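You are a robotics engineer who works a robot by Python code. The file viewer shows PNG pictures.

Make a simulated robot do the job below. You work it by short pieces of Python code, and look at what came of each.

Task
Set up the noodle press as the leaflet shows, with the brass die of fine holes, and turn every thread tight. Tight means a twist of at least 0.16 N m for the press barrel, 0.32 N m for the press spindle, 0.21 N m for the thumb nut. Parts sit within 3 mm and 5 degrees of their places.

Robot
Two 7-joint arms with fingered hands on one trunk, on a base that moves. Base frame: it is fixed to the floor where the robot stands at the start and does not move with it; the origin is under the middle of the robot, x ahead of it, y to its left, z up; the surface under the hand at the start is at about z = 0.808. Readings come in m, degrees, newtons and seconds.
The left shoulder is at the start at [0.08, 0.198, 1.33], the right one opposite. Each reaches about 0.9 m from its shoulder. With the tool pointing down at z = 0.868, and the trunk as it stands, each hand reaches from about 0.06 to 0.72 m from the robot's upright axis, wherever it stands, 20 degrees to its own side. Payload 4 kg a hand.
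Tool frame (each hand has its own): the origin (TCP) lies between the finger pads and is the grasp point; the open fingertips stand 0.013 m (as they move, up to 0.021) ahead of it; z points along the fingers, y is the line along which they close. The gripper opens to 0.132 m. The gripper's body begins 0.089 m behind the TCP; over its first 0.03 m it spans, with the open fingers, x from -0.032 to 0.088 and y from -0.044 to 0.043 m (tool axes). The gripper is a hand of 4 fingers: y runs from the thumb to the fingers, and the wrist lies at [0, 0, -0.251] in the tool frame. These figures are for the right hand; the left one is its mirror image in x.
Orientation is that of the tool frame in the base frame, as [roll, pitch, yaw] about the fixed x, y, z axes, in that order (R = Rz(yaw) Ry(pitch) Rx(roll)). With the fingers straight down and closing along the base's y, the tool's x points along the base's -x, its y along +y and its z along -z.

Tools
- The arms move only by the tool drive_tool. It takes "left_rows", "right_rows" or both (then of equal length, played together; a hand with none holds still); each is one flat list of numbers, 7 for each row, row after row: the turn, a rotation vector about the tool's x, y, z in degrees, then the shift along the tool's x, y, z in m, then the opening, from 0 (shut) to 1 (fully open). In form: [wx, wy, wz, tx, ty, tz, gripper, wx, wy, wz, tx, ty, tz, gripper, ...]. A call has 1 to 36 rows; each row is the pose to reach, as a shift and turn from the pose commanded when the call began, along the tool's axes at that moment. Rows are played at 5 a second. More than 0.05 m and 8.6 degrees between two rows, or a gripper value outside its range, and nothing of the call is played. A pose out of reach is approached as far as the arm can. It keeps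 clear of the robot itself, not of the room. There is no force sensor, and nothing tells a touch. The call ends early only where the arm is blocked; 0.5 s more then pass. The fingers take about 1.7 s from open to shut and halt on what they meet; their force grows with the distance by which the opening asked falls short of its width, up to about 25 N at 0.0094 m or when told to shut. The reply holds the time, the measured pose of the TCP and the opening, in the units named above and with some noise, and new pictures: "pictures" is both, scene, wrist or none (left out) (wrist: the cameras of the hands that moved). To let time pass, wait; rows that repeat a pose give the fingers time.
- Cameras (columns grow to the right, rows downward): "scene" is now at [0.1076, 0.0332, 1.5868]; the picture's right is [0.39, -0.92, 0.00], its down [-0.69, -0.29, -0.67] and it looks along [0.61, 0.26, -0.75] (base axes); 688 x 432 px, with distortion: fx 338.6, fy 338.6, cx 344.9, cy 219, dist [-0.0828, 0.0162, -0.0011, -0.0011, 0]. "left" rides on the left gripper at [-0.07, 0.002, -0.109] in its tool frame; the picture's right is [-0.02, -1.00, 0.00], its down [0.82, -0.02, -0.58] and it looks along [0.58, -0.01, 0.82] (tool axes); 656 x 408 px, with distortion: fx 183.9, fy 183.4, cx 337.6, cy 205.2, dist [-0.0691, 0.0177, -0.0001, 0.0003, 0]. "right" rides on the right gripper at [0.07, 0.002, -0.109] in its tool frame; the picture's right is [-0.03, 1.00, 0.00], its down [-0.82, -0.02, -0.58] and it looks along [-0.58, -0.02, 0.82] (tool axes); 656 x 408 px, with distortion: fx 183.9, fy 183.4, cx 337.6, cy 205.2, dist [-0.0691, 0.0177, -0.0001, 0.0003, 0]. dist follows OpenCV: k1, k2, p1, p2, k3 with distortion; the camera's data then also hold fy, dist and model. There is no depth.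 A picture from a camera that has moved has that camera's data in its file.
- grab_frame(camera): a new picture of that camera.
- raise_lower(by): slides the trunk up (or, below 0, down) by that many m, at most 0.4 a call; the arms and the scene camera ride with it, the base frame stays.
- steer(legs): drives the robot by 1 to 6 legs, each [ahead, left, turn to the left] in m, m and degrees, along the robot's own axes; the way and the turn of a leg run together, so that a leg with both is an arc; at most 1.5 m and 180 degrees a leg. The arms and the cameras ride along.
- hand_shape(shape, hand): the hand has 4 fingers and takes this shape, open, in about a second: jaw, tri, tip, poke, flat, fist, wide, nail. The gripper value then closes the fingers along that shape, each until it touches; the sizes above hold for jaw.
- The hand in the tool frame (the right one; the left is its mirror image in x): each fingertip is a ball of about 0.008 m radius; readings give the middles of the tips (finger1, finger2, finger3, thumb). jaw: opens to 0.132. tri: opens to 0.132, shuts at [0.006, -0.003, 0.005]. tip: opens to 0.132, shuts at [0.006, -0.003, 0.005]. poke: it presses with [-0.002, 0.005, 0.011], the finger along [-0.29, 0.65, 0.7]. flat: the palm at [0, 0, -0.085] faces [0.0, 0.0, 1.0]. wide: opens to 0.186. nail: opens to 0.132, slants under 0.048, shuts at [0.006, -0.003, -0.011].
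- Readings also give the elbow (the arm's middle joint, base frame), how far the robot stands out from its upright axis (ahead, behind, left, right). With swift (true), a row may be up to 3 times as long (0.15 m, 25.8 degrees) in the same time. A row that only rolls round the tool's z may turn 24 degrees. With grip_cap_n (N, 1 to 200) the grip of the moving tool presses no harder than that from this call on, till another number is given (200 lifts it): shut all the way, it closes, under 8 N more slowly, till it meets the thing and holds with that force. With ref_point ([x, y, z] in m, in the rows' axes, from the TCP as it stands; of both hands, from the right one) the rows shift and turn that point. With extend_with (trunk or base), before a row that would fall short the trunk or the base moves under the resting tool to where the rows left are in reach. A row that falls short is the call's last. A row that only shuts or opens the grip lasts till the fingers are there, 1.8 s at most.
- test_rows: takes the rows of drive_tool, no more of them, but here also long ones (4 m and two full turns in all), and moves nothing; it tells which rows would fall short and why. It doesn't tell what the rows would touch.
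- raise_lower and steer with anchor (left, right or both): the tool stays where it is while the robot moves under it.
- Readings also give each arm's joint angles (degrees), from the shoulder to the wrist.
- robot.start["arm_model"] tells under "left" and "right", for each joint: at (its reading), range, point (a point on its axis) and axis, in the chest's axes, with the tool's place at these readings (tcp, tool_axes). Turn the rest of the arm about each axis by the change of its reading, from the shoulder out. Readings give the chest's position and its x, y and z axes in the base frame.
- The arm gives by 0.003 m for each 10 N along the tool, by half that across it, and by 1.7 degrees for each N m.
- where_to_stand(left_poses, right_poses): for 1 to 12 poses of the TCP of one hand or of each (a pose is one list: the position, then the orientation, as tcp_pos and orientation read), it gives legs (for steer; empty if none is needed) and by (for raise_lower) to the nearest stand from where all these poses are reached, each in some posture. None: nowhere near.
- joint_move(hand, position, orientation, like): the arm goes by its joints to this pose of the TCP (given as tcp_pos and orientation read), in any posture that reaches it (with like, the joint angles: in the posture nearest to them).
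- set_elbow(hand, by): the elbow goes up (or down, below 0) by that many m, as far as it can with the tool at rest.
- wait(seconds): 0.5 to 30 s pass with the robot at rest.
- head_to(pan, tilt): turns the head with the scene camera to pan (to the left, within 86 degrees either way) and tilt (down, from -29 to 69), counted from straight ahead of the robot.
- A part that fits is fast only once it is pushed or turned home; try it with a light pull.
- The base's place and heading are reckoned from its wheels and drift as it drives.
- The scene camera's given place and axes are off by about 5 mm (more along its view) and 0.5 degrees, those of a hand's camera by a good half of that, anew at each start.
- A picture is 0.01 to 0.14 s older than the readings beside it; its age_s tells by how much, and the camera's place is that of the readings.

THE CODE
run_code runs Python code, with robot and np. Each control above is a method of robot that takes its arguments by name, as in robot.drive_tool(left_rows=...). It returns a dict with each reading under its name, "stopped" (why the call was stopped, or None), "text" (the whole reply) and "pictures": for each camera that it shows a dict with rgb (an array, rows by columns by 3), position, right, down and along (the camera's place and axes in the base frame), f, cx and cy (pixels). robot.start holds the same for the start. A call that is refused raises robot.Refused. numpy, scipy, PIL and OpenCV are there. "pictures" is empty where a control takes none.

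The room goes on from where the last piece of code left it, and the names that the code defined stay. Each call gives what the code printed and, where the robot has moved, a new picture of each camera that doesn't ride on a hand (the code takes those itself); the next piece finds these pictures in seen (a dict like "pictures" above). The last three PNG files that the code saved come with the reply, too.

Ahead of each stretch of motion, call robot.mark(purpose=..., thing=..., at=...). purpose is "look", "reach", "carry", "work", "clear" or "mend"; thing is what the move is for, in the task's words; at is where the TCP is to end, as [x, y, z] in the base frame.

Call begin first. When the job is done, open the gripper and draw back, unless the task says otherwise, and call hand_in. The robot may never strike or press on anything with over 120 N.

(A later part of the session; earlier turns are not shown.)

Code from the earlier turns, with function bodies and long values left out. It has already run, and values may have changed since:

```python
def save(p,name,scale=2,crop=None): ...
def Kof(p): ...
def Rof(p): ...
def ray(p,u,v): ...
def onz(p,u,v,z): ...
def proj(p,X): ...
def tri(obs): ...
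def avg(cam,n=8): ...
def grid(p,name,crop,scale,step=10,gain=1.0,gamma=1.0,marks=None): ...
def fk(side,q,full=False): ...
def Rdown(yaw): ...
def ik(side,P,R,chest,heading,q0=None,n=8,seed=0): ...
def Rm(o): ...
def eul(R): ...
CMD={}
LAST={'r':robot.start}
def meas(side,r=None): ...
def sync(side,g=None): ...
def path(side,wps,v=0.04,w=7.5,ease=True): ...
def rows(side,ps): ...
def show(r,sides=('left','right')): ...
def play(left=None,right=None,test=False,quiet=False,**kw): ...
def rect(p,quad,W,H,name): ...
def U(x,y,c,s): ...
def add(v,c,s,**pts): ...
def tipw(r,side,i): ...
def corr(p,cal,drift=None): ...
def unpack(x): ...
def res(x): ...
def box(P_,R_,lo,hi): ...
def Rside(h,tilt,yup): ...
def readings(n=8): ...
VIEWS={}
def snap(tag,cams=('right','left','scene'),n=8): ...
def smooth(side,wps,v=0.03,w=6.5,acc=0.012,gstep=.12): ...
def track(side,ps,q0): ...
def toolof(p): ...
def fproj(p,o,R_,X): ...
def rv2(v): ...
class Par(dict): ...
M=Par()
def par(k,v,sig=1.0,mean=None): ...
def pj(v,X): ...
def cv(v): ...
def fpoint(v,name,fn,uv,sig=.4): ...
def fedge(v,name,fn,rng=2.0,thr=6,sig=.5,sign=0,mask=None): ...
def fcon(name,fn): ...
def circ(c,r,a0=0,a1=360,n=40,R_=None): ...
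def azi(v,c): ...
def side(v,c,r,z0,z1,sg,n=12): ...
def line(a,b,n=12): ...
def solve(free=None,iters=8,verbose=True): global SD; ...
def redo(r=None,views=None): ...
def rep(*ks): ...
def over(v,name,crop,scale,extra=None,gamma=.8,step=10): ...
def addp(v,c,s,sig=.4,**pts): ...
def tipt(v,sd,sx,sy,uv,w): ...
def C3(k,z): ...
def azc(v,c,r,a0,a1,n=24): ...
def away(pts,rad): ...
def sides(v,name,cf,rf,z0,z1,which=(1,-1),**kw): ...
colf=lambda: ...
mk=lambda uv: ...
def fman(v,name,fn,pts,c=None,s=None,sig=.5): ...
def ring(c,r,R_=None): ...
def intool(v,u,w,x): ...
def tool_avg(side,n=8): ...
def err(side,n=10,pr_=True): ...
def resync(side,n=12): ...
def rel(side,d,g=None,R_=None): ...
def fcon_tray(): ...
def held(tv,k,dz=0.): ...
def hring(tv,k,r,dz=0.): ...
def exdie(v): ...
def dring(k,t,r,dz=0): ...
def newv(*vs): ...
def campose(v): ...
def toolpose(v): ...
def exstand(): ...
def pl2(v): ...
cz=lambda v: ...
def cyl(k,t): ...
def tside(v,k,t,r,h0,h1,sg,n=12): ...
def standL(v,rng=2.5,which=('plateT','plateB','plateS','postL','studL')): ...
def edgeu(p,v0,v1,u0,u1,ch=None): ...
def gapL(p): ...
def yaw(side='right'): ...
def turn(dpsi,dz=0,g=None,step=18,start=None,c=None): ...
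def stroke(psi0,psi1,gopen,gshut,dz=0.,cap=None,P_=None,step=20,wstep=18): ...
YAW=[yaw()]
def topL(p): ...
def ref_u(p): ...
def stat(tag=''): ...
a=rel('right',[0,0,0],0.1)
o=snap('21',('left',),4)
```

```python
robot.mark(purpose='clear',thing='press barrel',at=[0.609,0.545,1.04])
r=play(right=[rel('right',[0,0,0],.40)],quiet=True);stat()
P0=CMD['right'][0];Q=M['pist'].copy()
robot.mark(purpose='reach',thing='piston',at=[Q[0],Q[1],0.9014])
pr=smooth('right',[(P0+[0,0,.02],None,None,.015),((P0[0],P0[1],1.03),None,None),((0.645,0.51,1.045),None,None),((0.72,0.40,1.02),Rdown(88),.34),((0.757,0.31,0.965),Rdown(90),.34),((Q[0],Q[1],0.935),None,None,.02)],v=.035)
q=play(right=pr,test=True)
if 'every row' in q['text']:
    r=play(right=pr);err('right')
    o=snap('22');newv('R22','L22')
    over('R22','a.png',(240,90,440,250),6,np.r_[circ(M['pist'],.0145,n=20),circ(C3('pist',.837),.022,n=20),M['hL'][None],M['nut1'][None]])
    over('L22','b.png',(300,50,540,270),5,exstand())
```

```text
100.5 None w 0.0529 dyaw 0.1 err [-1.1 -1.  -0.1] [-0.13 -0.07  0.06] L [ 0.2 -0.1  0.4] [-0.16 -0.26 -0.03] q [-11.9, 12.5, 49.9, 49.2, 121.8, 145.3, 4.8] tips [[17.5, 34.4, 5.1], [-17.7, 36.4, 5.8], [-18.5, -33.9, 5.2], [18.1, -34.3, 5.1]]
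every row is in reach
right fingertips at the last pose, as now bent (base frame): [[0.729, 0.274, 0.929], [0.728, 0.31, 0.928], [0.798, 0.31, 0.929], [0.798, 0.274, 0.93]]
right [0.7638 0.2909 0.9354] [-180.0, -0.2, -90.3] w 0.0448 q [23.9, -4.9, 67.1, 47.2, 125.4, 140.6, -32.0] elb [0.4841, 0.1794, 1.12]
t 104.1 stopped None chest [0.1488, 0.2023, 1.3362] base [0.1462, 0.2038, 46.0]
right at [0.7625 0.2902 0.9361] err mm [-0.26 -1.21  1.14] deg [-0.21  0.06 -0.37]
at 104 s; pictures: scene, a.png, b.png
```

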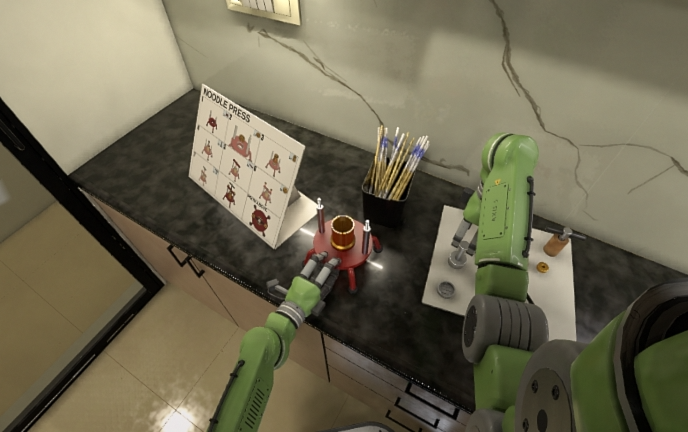

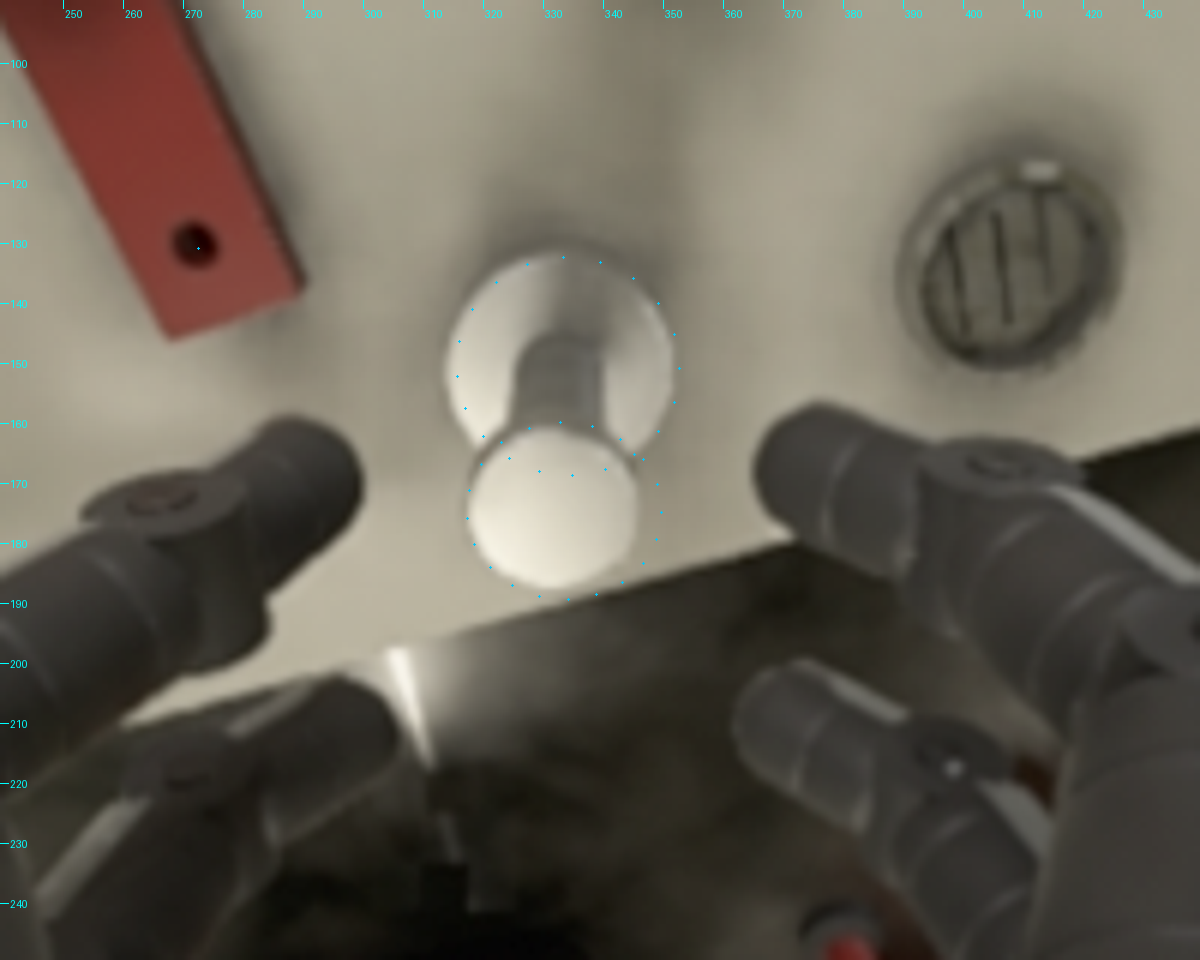

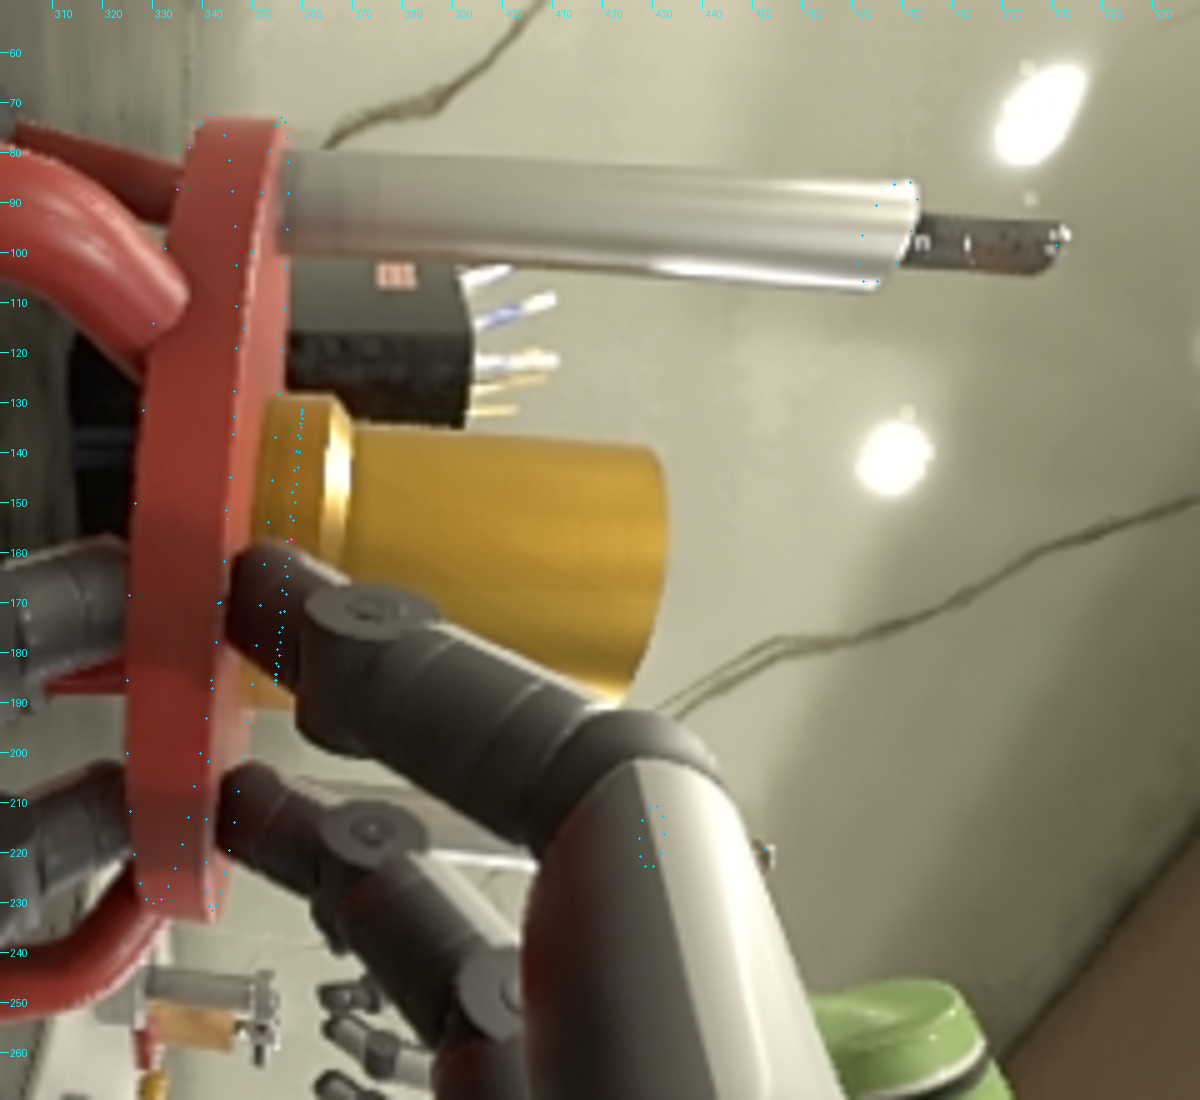

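```python
par('rcap',.013,.003);par('rpis',.0225,.003);par('zpis',.837,.004)
c22=((240,90),6)
fman('R22','cap',lambda:ring(M['pist'],M['rcap'][0]),[(552,428),(495,452),(468,510),(490,563),(552,588),(612,565),(638,510),(612,452)],*c22)
fman('R22','base',lambda:ring(C3('pist',M['zpis'][0]),M['rpis'][0]),[(560,252),(485,280),(446,370),(470,435),(640,285),(675,370),(652,440)],*c22)
addp('R22',*c22,hL=(195,244))
solve(free=['pist','rcap','rpis','zpis','pvR22']);rep('pist','rcap','rpis','zpis');print(toolpose('R22')[0])
r=robot.hand_shape(shape='tri',hand='right');LAST['r']=r;CMD['right'][2]=1.
print(r['right_fingertips'],r['right_gripper_width'],r['left_gripper_width'],r['left_shape'])
o=snap('23',('right',),4);save(o['right'],'a.png',2)
```

```text
bad: []
pist [0.7638 0.2918 0.9003] +- [0.43 0.39 0.58]
rcap [0.0129] +- [0.19]
rpis [0.0227] +- [0.26]
zpis [0.8376] +- [1.43]
[0.7619 0.2908 0.9363]
[[0.0187, 0.0734, 0.0065], [-0.0178, 0.0727, 0.0062], [-0.018, -0.0731, 0.0065], [0.0182, -0.0726, 0.0055]] 0.1267 0.0074 jaw
at 105 s; pictures: scene, a.png
```

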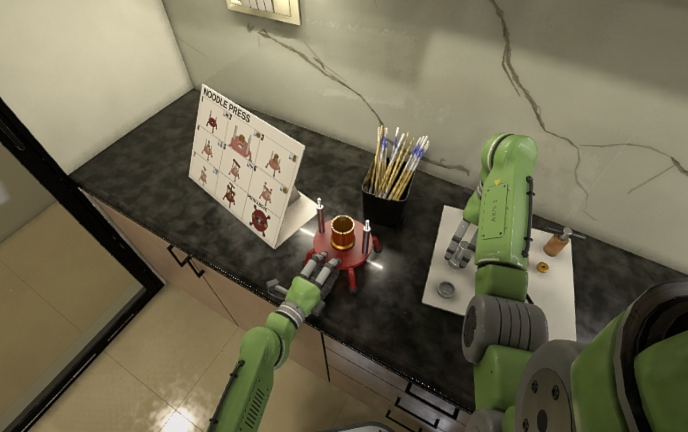

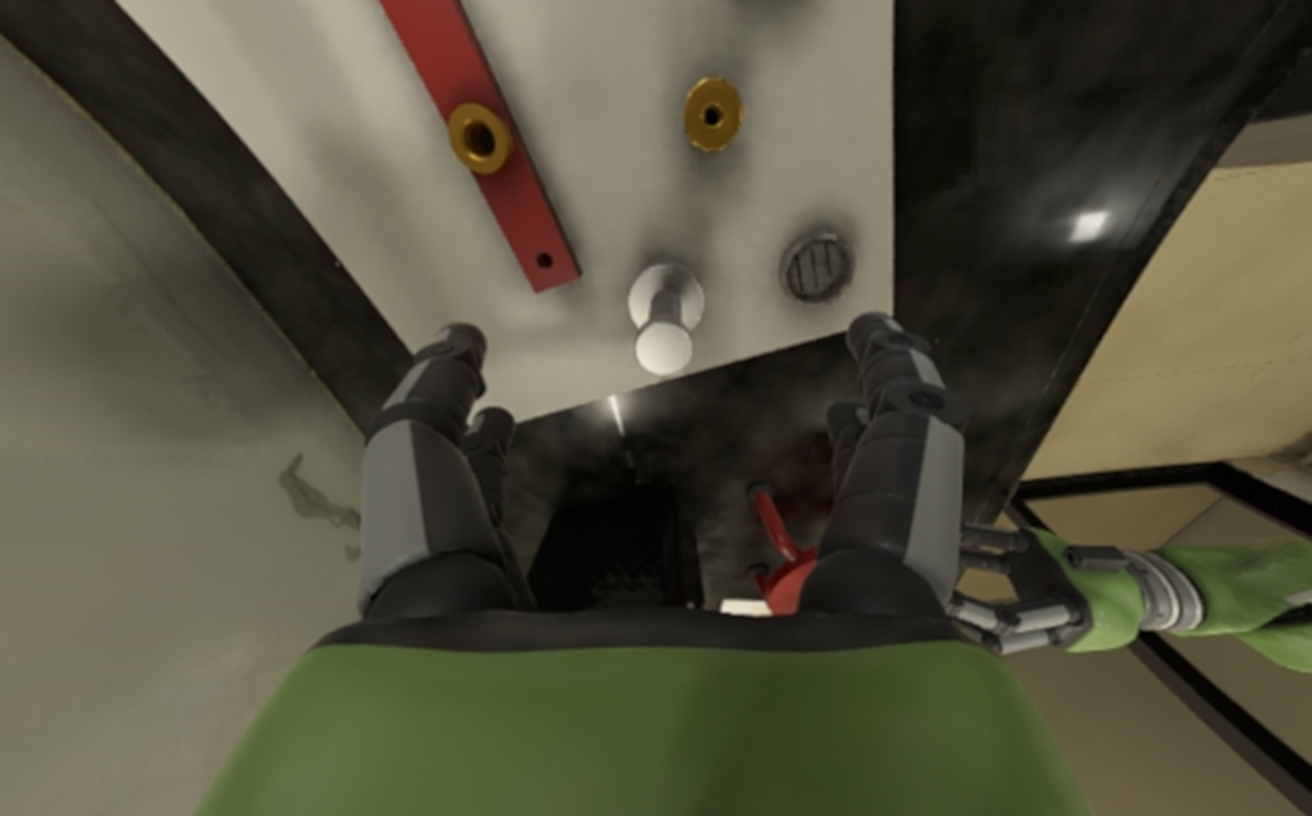

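```python
r=robot.hand_shape(shape='jaw',hand='right');LAST['r']=r
d=np.r_[M['pist'][:2],0.8995]-toolpose('R22')[0]
pr=smooth('right',[(CMD['right'][0]+d,None,.5)],v=.012)
pr+=[(pr[-1][0],pr[-1][1],0.)]
r=play(right=pr,grip_cap_n=25);print(r['right_fingertips']);err('right')
o=snap('24',('right','left'),4);newv('R24')
over('R24','a.png',(260,120,410,250),8,np.r_[circ(M['pist'],.0129,n=20),circ(C3('pist',.8376),.0227,n=20)]);grid(o['left'],'b.png',(315,225,385,285),14)
```

```text
right [0.766  0.2932 0.8978] [-179.8, 0.1, -89.8] w 0.0 q [23.9, -3.5, 59.3, 49.8, 130.8, 133.1, -27.1] elb [0.4819, 0.1764, 1.1012]
t 110.3 stopped None chest [0.1489, 0.2023, 1.3362] base [0.1462, 0.2038, 46.0]
[[0.0182, 0.0062, 0.0053], [-0.0182, 0.0069, 0.0062], [-0.0176, -0.0054, 0.006], [0.0187, -0.0047, 0.0053]]
right at [0.7655 0.2926 0.8954] err mm [ 0.85  0.23 -2.8 ] deg [-0.21 -0.11  0.28]
at 110 s; pictures: scene, a.png, b.png
```

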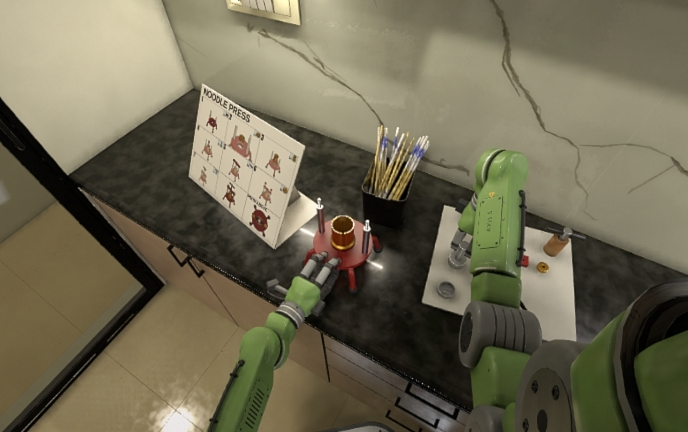

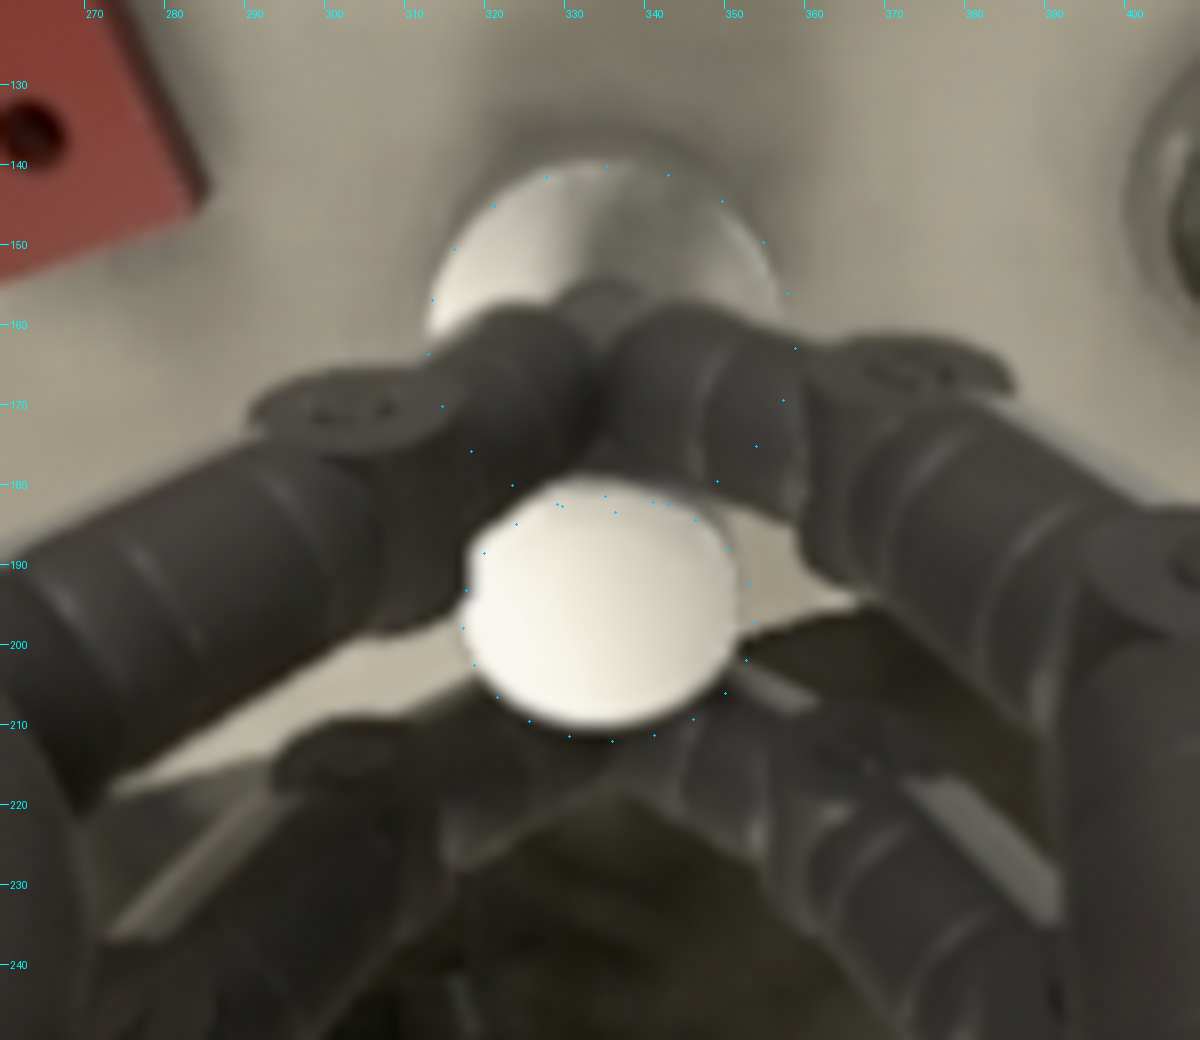

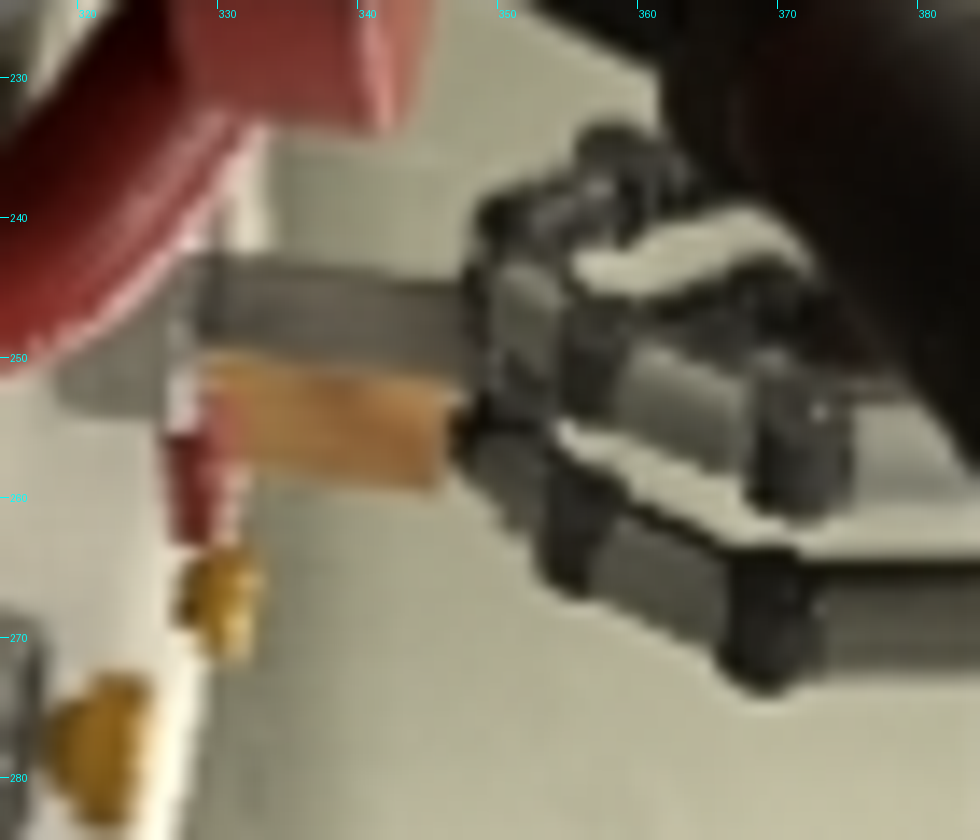

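```python
c=M['col'].copy()
robot.mark(purpose='carry',thing='piston',at=[c[0],c[1],0.98])
pr=smooth('right',[(CMD['right'][0]+[0,0,.025],None,None)],v=.008)
r=play(right=pr);print(r['right_fingertips']);err('right')
o=snap('25',('right','left'),4);newv('R25')
grid(o['right'],'a.png',(260,120,410,250),8,gamma=.8);grid(o['left'],'b.png',(315,225,385,285),14)
```

```text
right [0.7661 0.2925 0.923 ] [-179.7, 0.1, -89.8] w 0.0 q [24.0, -4.4, 63.9, 48.7, 127.5, 137.9, -30.6] elb [0.4836, 0.174, 1.1147]
t 111.6 stopped None chest [0.1488, 0.2024, 1.3362] base [0.1462, 0.2038, 46.0]
[[0.0183, 0.0059, 0.0045], [-0.0183, 0.0055, 0.0056], [-0.0174, -0.0035, 0.0049], [0.0194, -0.0039, 0.0039]]
right at [0.7651 0.2918 0.9223] err mm [ 0.46 -0.56 -0.9 ] deg [-0.05 -0.25  0.23]
at 112 s; pictures: scene, a.png, b.png
```

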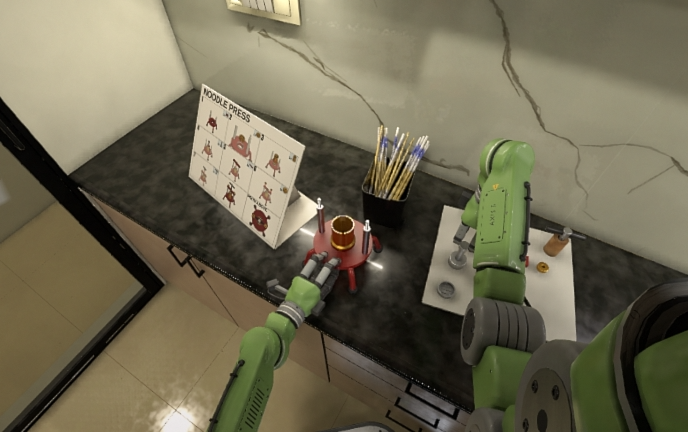

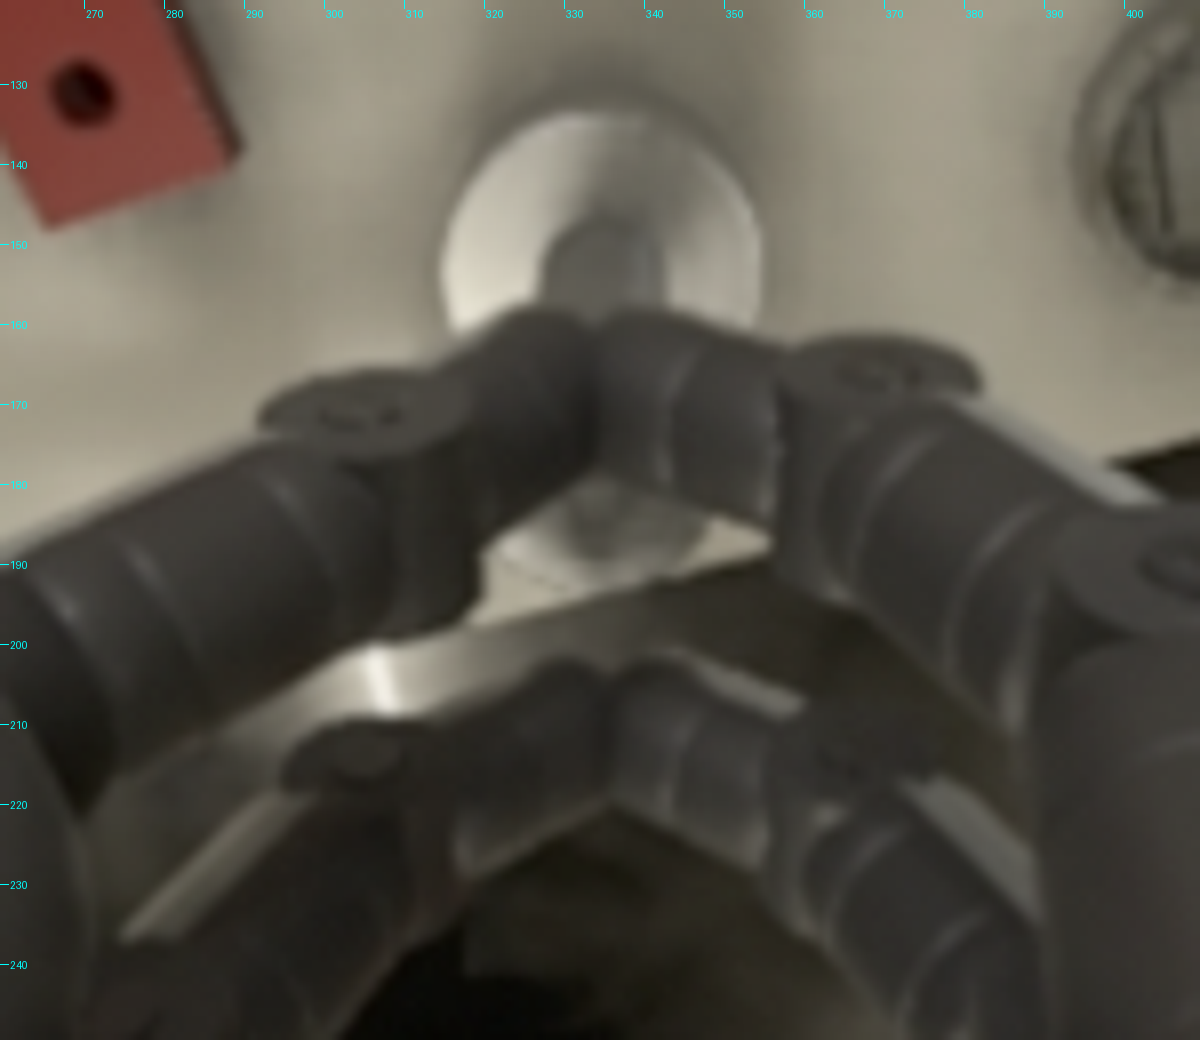

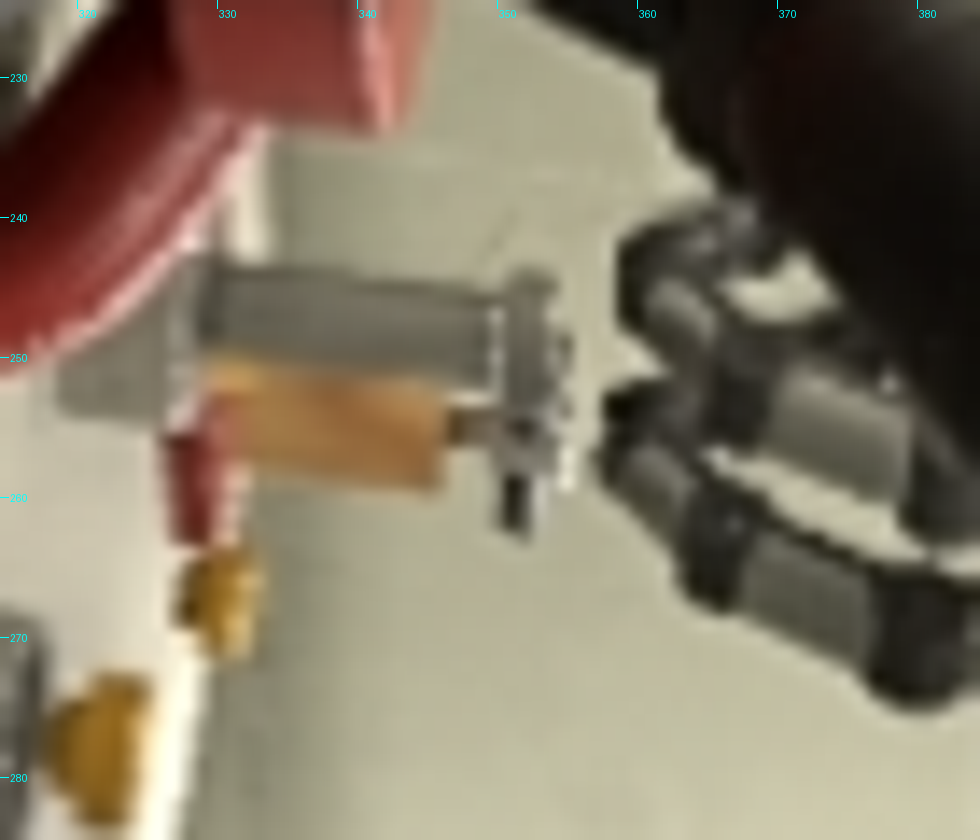

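```python
par('pist2',M['pist'][:2],.005)
c25=((260,120),8)
fman('R25','base',lambda:ring(np.r_[M['pist2'],M['zpis'][0]],M['rpis'][0]),[(602,108),(500,145),(442,265),(452,320),(700,145),(762,265),(753,322)],*c25)
addp('R25',*c25,hL=(83,94))
solve(free=['pist2','pvR25']);print(M['pist2'],M['pist'],toolpose('R25')[0])
P_,R_=toolpose('R25')
tgt=np.r_[M['pist2'],0.8875]-R_@[.0183,.0003,0];d=tgt-P_;print(d)
robot.mark(purpose='mend',thing='piston',at=list(tgt))
P0=CMD['right'][0]
pr=[(P0+[d[0]*.5,d[1]*.5,0],CMD['right'][1],.2),(P0+[d[0],d[1],0],CMD['right'][1],.36),(P0+[d[0],d[1],-.004],CMD['right'][1],.36),(P0+[d[0],d[1],-.016],CMD['right'][1],.36),(P0+[d[0],d[1],-.028],CMD['right'][1],.36),(P0+d,CMD['right'][1],.36)]
r=play(right=pr);print(r['right_fingertips']);err('right')
o=snap('26',('right','left'),4);newv('R26')
P_,R_=toolpose('R26')
over('R26','a.png',(260,100,410,230),8,np.r_[circ(np.r_[M['pist2'],.9003],.0129,n=20),circ(np.r_[M['pist2'],.8376],.0227,n=20)]);grid(o['left'],'b.png',(315,225,385,285),14)
print(R_.T@(np.r_[M['pist2'],.9003]-P_))
```

```text
bad: []
[0.7637 0.2915] [0.7638 0.2918 0.9003] [0.7638 0.292  0.9224]
[ 0.0001  0.0179 -0.0349]
right [0.7659 0.3114 0.8882] [-179.8, 0.1, -89.8] w 0.047 q [21.7, -1.1, 55.6, 49.8, 132.2, 131.0, -23.6] elb [0.4849, 0.184, 1.1002]
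t 113.2 stopped None chest [0.1489, 0.2024, 1.3362] base [0.1462, 0.2038, 46.0]
[[0.0184, 0.0312, 0.0052], [-0.0175, 0.031, 0.0046], [-0.0173, -0.0318, 0.0046], [0.0189, -0.0321, 0.0054]]
right at [0.7645 0.3109 0.8869] err mm [-0.29  0.63 -1.48] deg [-0.03 -0.27  0.27]
[ 0.0193  0.0008 -0.0134]
at 113 s; pictures: scene, a.png, b.png
```

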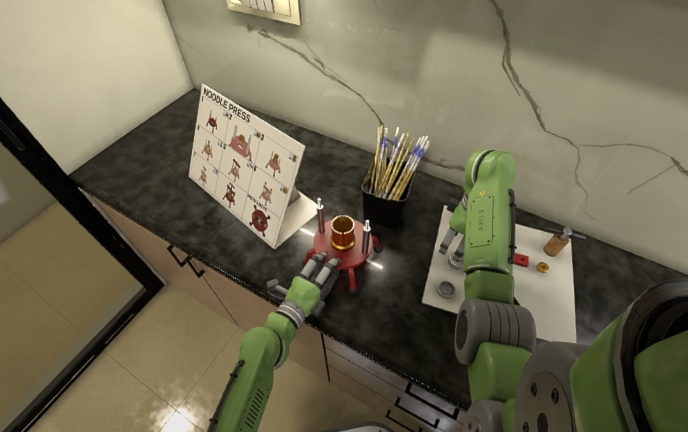

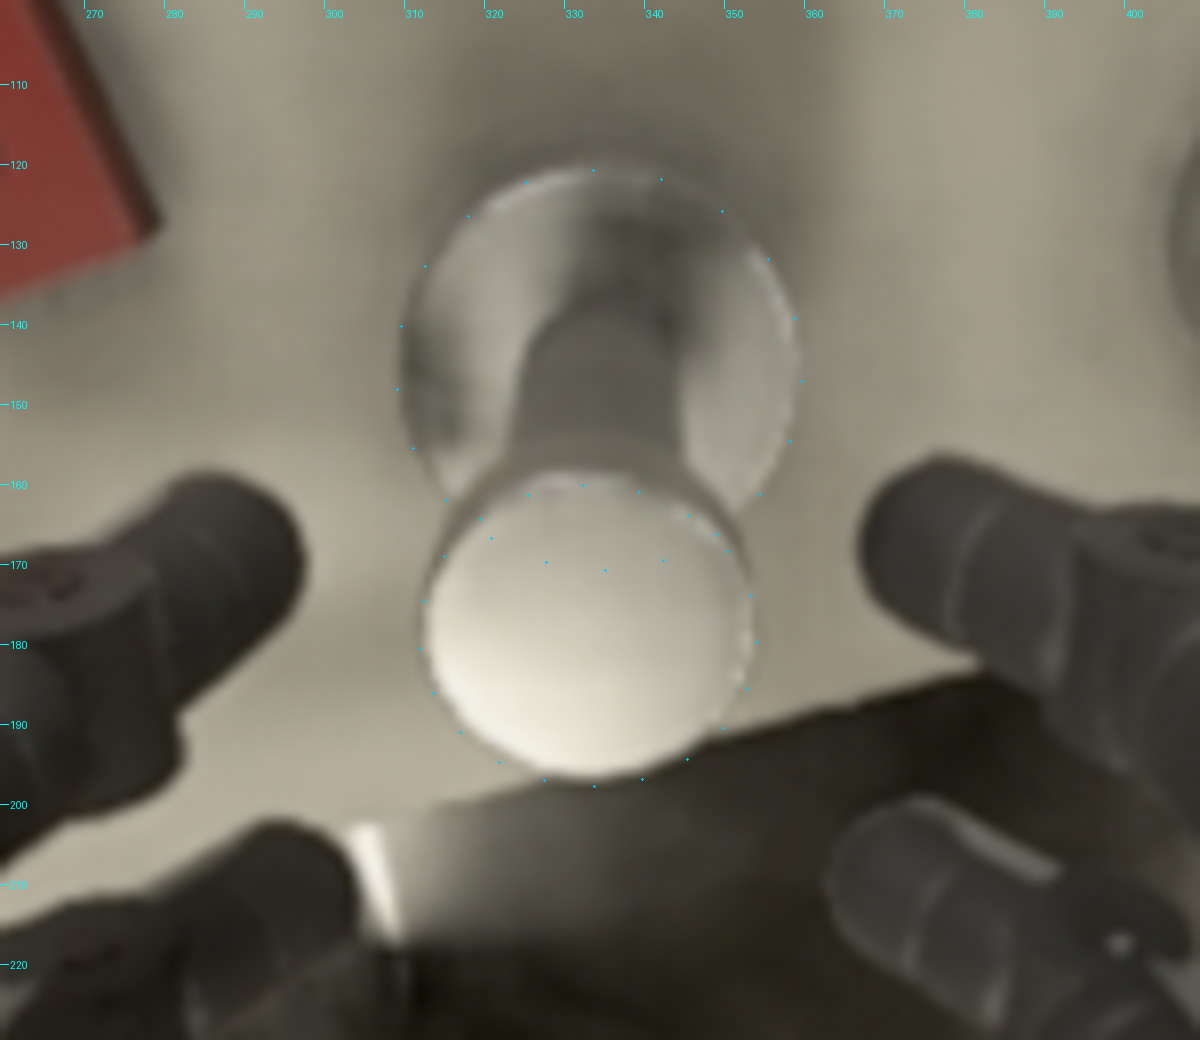

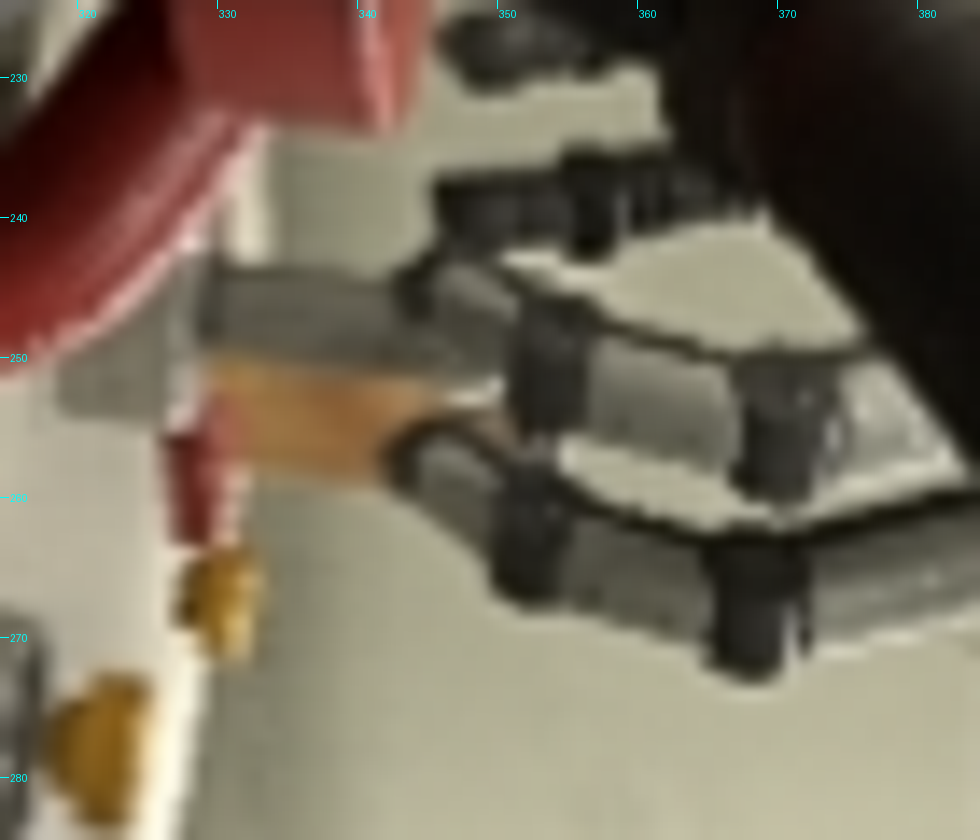

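```python
a=rel('right',[0,-.0008,0])
pr=[a,(a[0],a[1],0.)]
r=play(right=pr,grip_cap_n=20);print(r['right_fingertips'])
robot.mark(purpose='carry',thing='piston',at=[0.609,0.563,0.97])
pr=smooth('right',[(CMD['right'][0]+[0,0,.025],None,None)],v=.008)
r=play(right=pr);print(r['right_fingertips']);err('right')
o=snap('27',('right','left'),4);newv('R27')
grid(o['right'],'a.png',(260,100,410,230),8,gamma=.8);grid(o['left'],'b.png',(315,225,385,285),14)
```

```text
right [0.7656 0.3102 0.8884] [-179.8, 0.1, -89.8] w 0.0106 q [21.9, -1.1, 55.7, 49.8, 132.2, 131.1, -23.7] elb [0.4843, 0.1837, 1.1005]
t 115.1 stopped None chest [0.1488, 0.2024, 1.3362] base [0.1462, 0.2038, 46.0]
[[0.0175, 0.017, 0.0056], [-0.0182, 0.0079, 0.0061], [-0.018, -0.0088, 0.0061], [0.0178, -0.0172, 0.0063]]
right [0.7663 0.3099 0.9134] [-179.8, 0.2, -89.8] w 0.0087 q [22.0, -1.9, 60.2, 49.0, 128.9, 136.1, -27.3] elb [0.4879, 0.1844, 1.1091]
t 116.4 stopped None chest [0.1493, 0.2024, 1.3362] base [0.1462, 0.2038, 46.0]
[[0.0185, 0.0153, 0.0045], [-0.0178, 0.0037, 0.0037], [-0.0181, -0.0056, 0.0052], [0.0191, -0.0132, 0.0034]]
right at [0.765  0.3092 0.9131] err mm [ 0.23 -0.21 -0.22] deg [ 0.11 -0.09  0.22]
at 116 s; pictures: scene, a.png, b.png
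```

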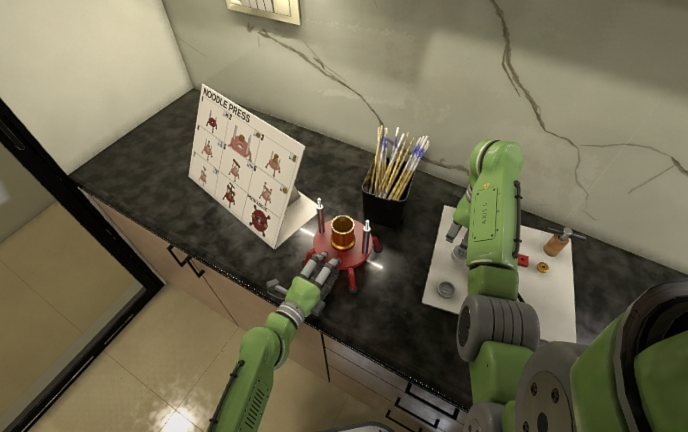

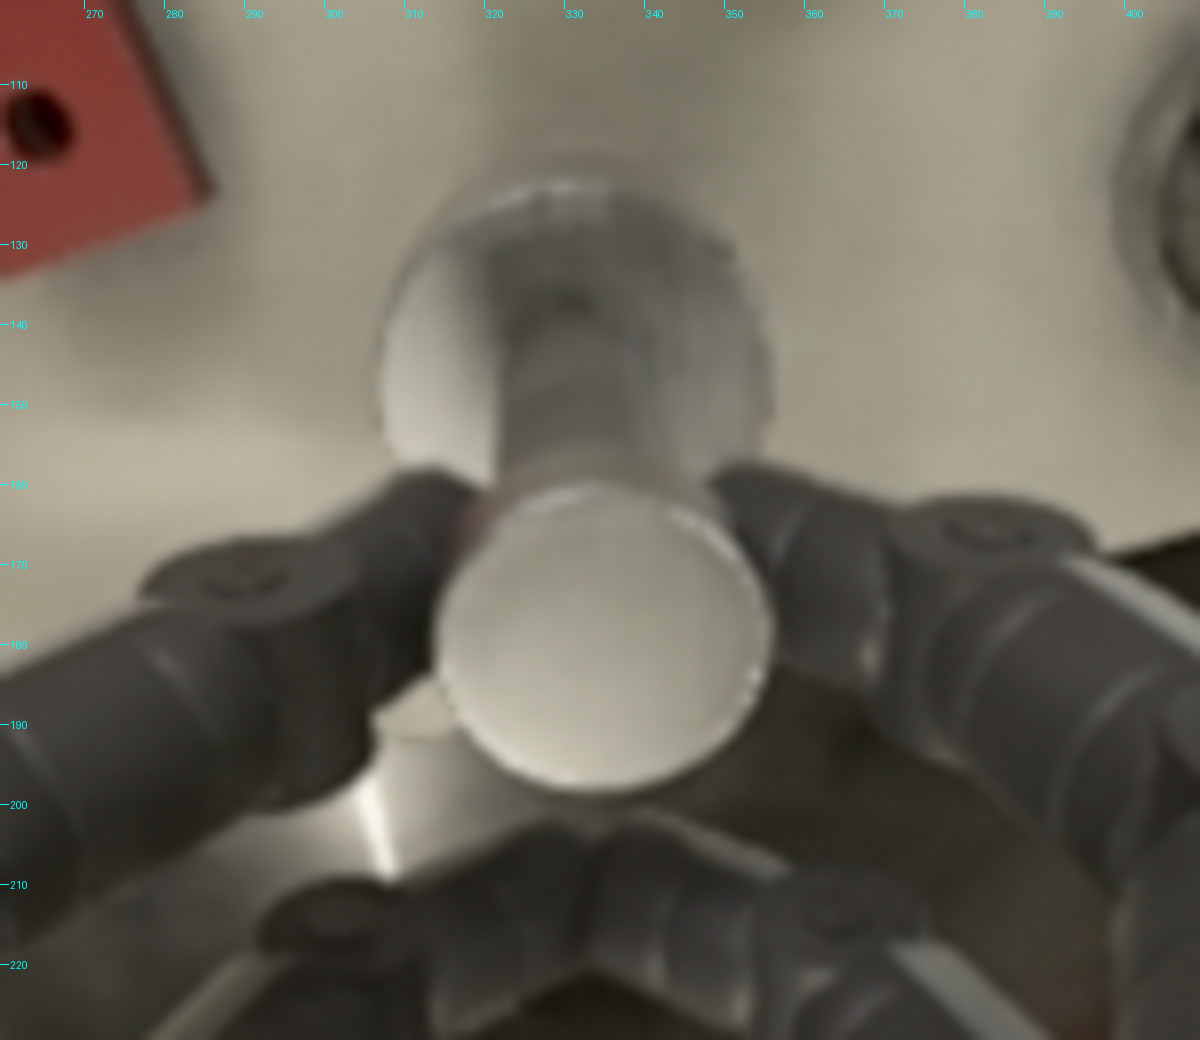

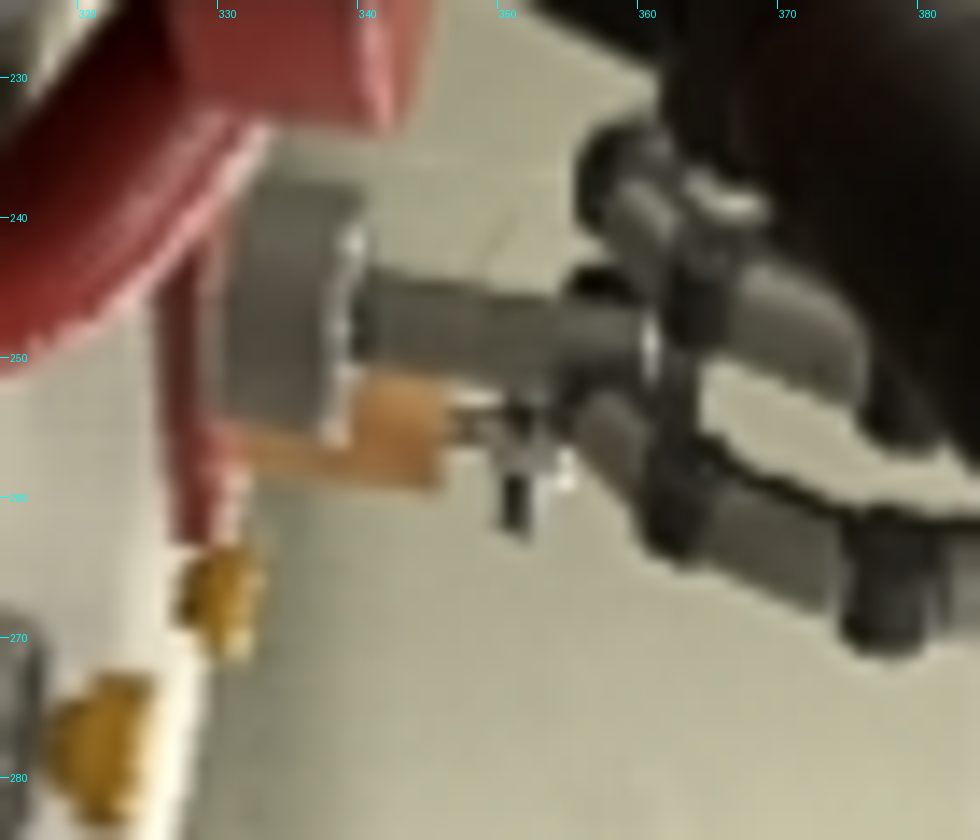

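```python
P0=CMD['right'][0];c=M['col']+[-.0015,.0183,0]
pr=smooth('right',[((0.762,0.33,0.99),None,None),((0.745,0.41,1.045),None,None),((0.68,0.525,1.062),None,None),((c[0]+.01,c[1]-.002,1.055),None,None),((c[0],c[1],1.038),None,None,.015)],v=.03)
q=play(right=pr,test=True)
if 'every row' in q['text']:
    r=play(right=pr);print(r['right_fingertips']);err('right')
    o=snap('28');newv('R28','L28')
    bt=circ(C3('col',.955),.0262)
    over('R28','a.png',(250,50,420,220),7,np.r_[exstand(),bt]);over('L28','b.png',(380,70,600,230),6,np.r_[exstand(),bt]);over('S28','c.png',(305,170,385,260),11,np.r_[exstand(),bt])
```

```text
every row is in reach
right fingertips at the last pose, as now bent (base frame): [[0.593, 0.546, 1.031], [0.604, 0.582, 1.032], [0.613, 0.582, 1.032], [0.621, 0.545, 1.032]]
right [0.6068 0.564  1.0352] [-179.7, 0.2, -89.8] w 0.0087 q [-13.4, 17.1, 63.4, 35.5, 112.9, 155.8, -7.6] elb [0.4543, 0.3115, 1.1865]
t 120.1 stopped None chest [0.1493, 0.2019, 1.3406] base [0.1462, 0.2038, 46.0]
[[0.0182, 0.0136, 0.0053], [-0.0178, 0.0037, 0.0037], [-0.0181, -0.0056, 0.0052], [0.0191, -0.0132, 0.0034]]
right at [0.6059 0.5636 1.0363] err mm [-1.58  0.32 -1.72] deg [ 0.06 -0.16  0.28]
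at 120 s; pictures: scene, a.png, b.png, c.png
```

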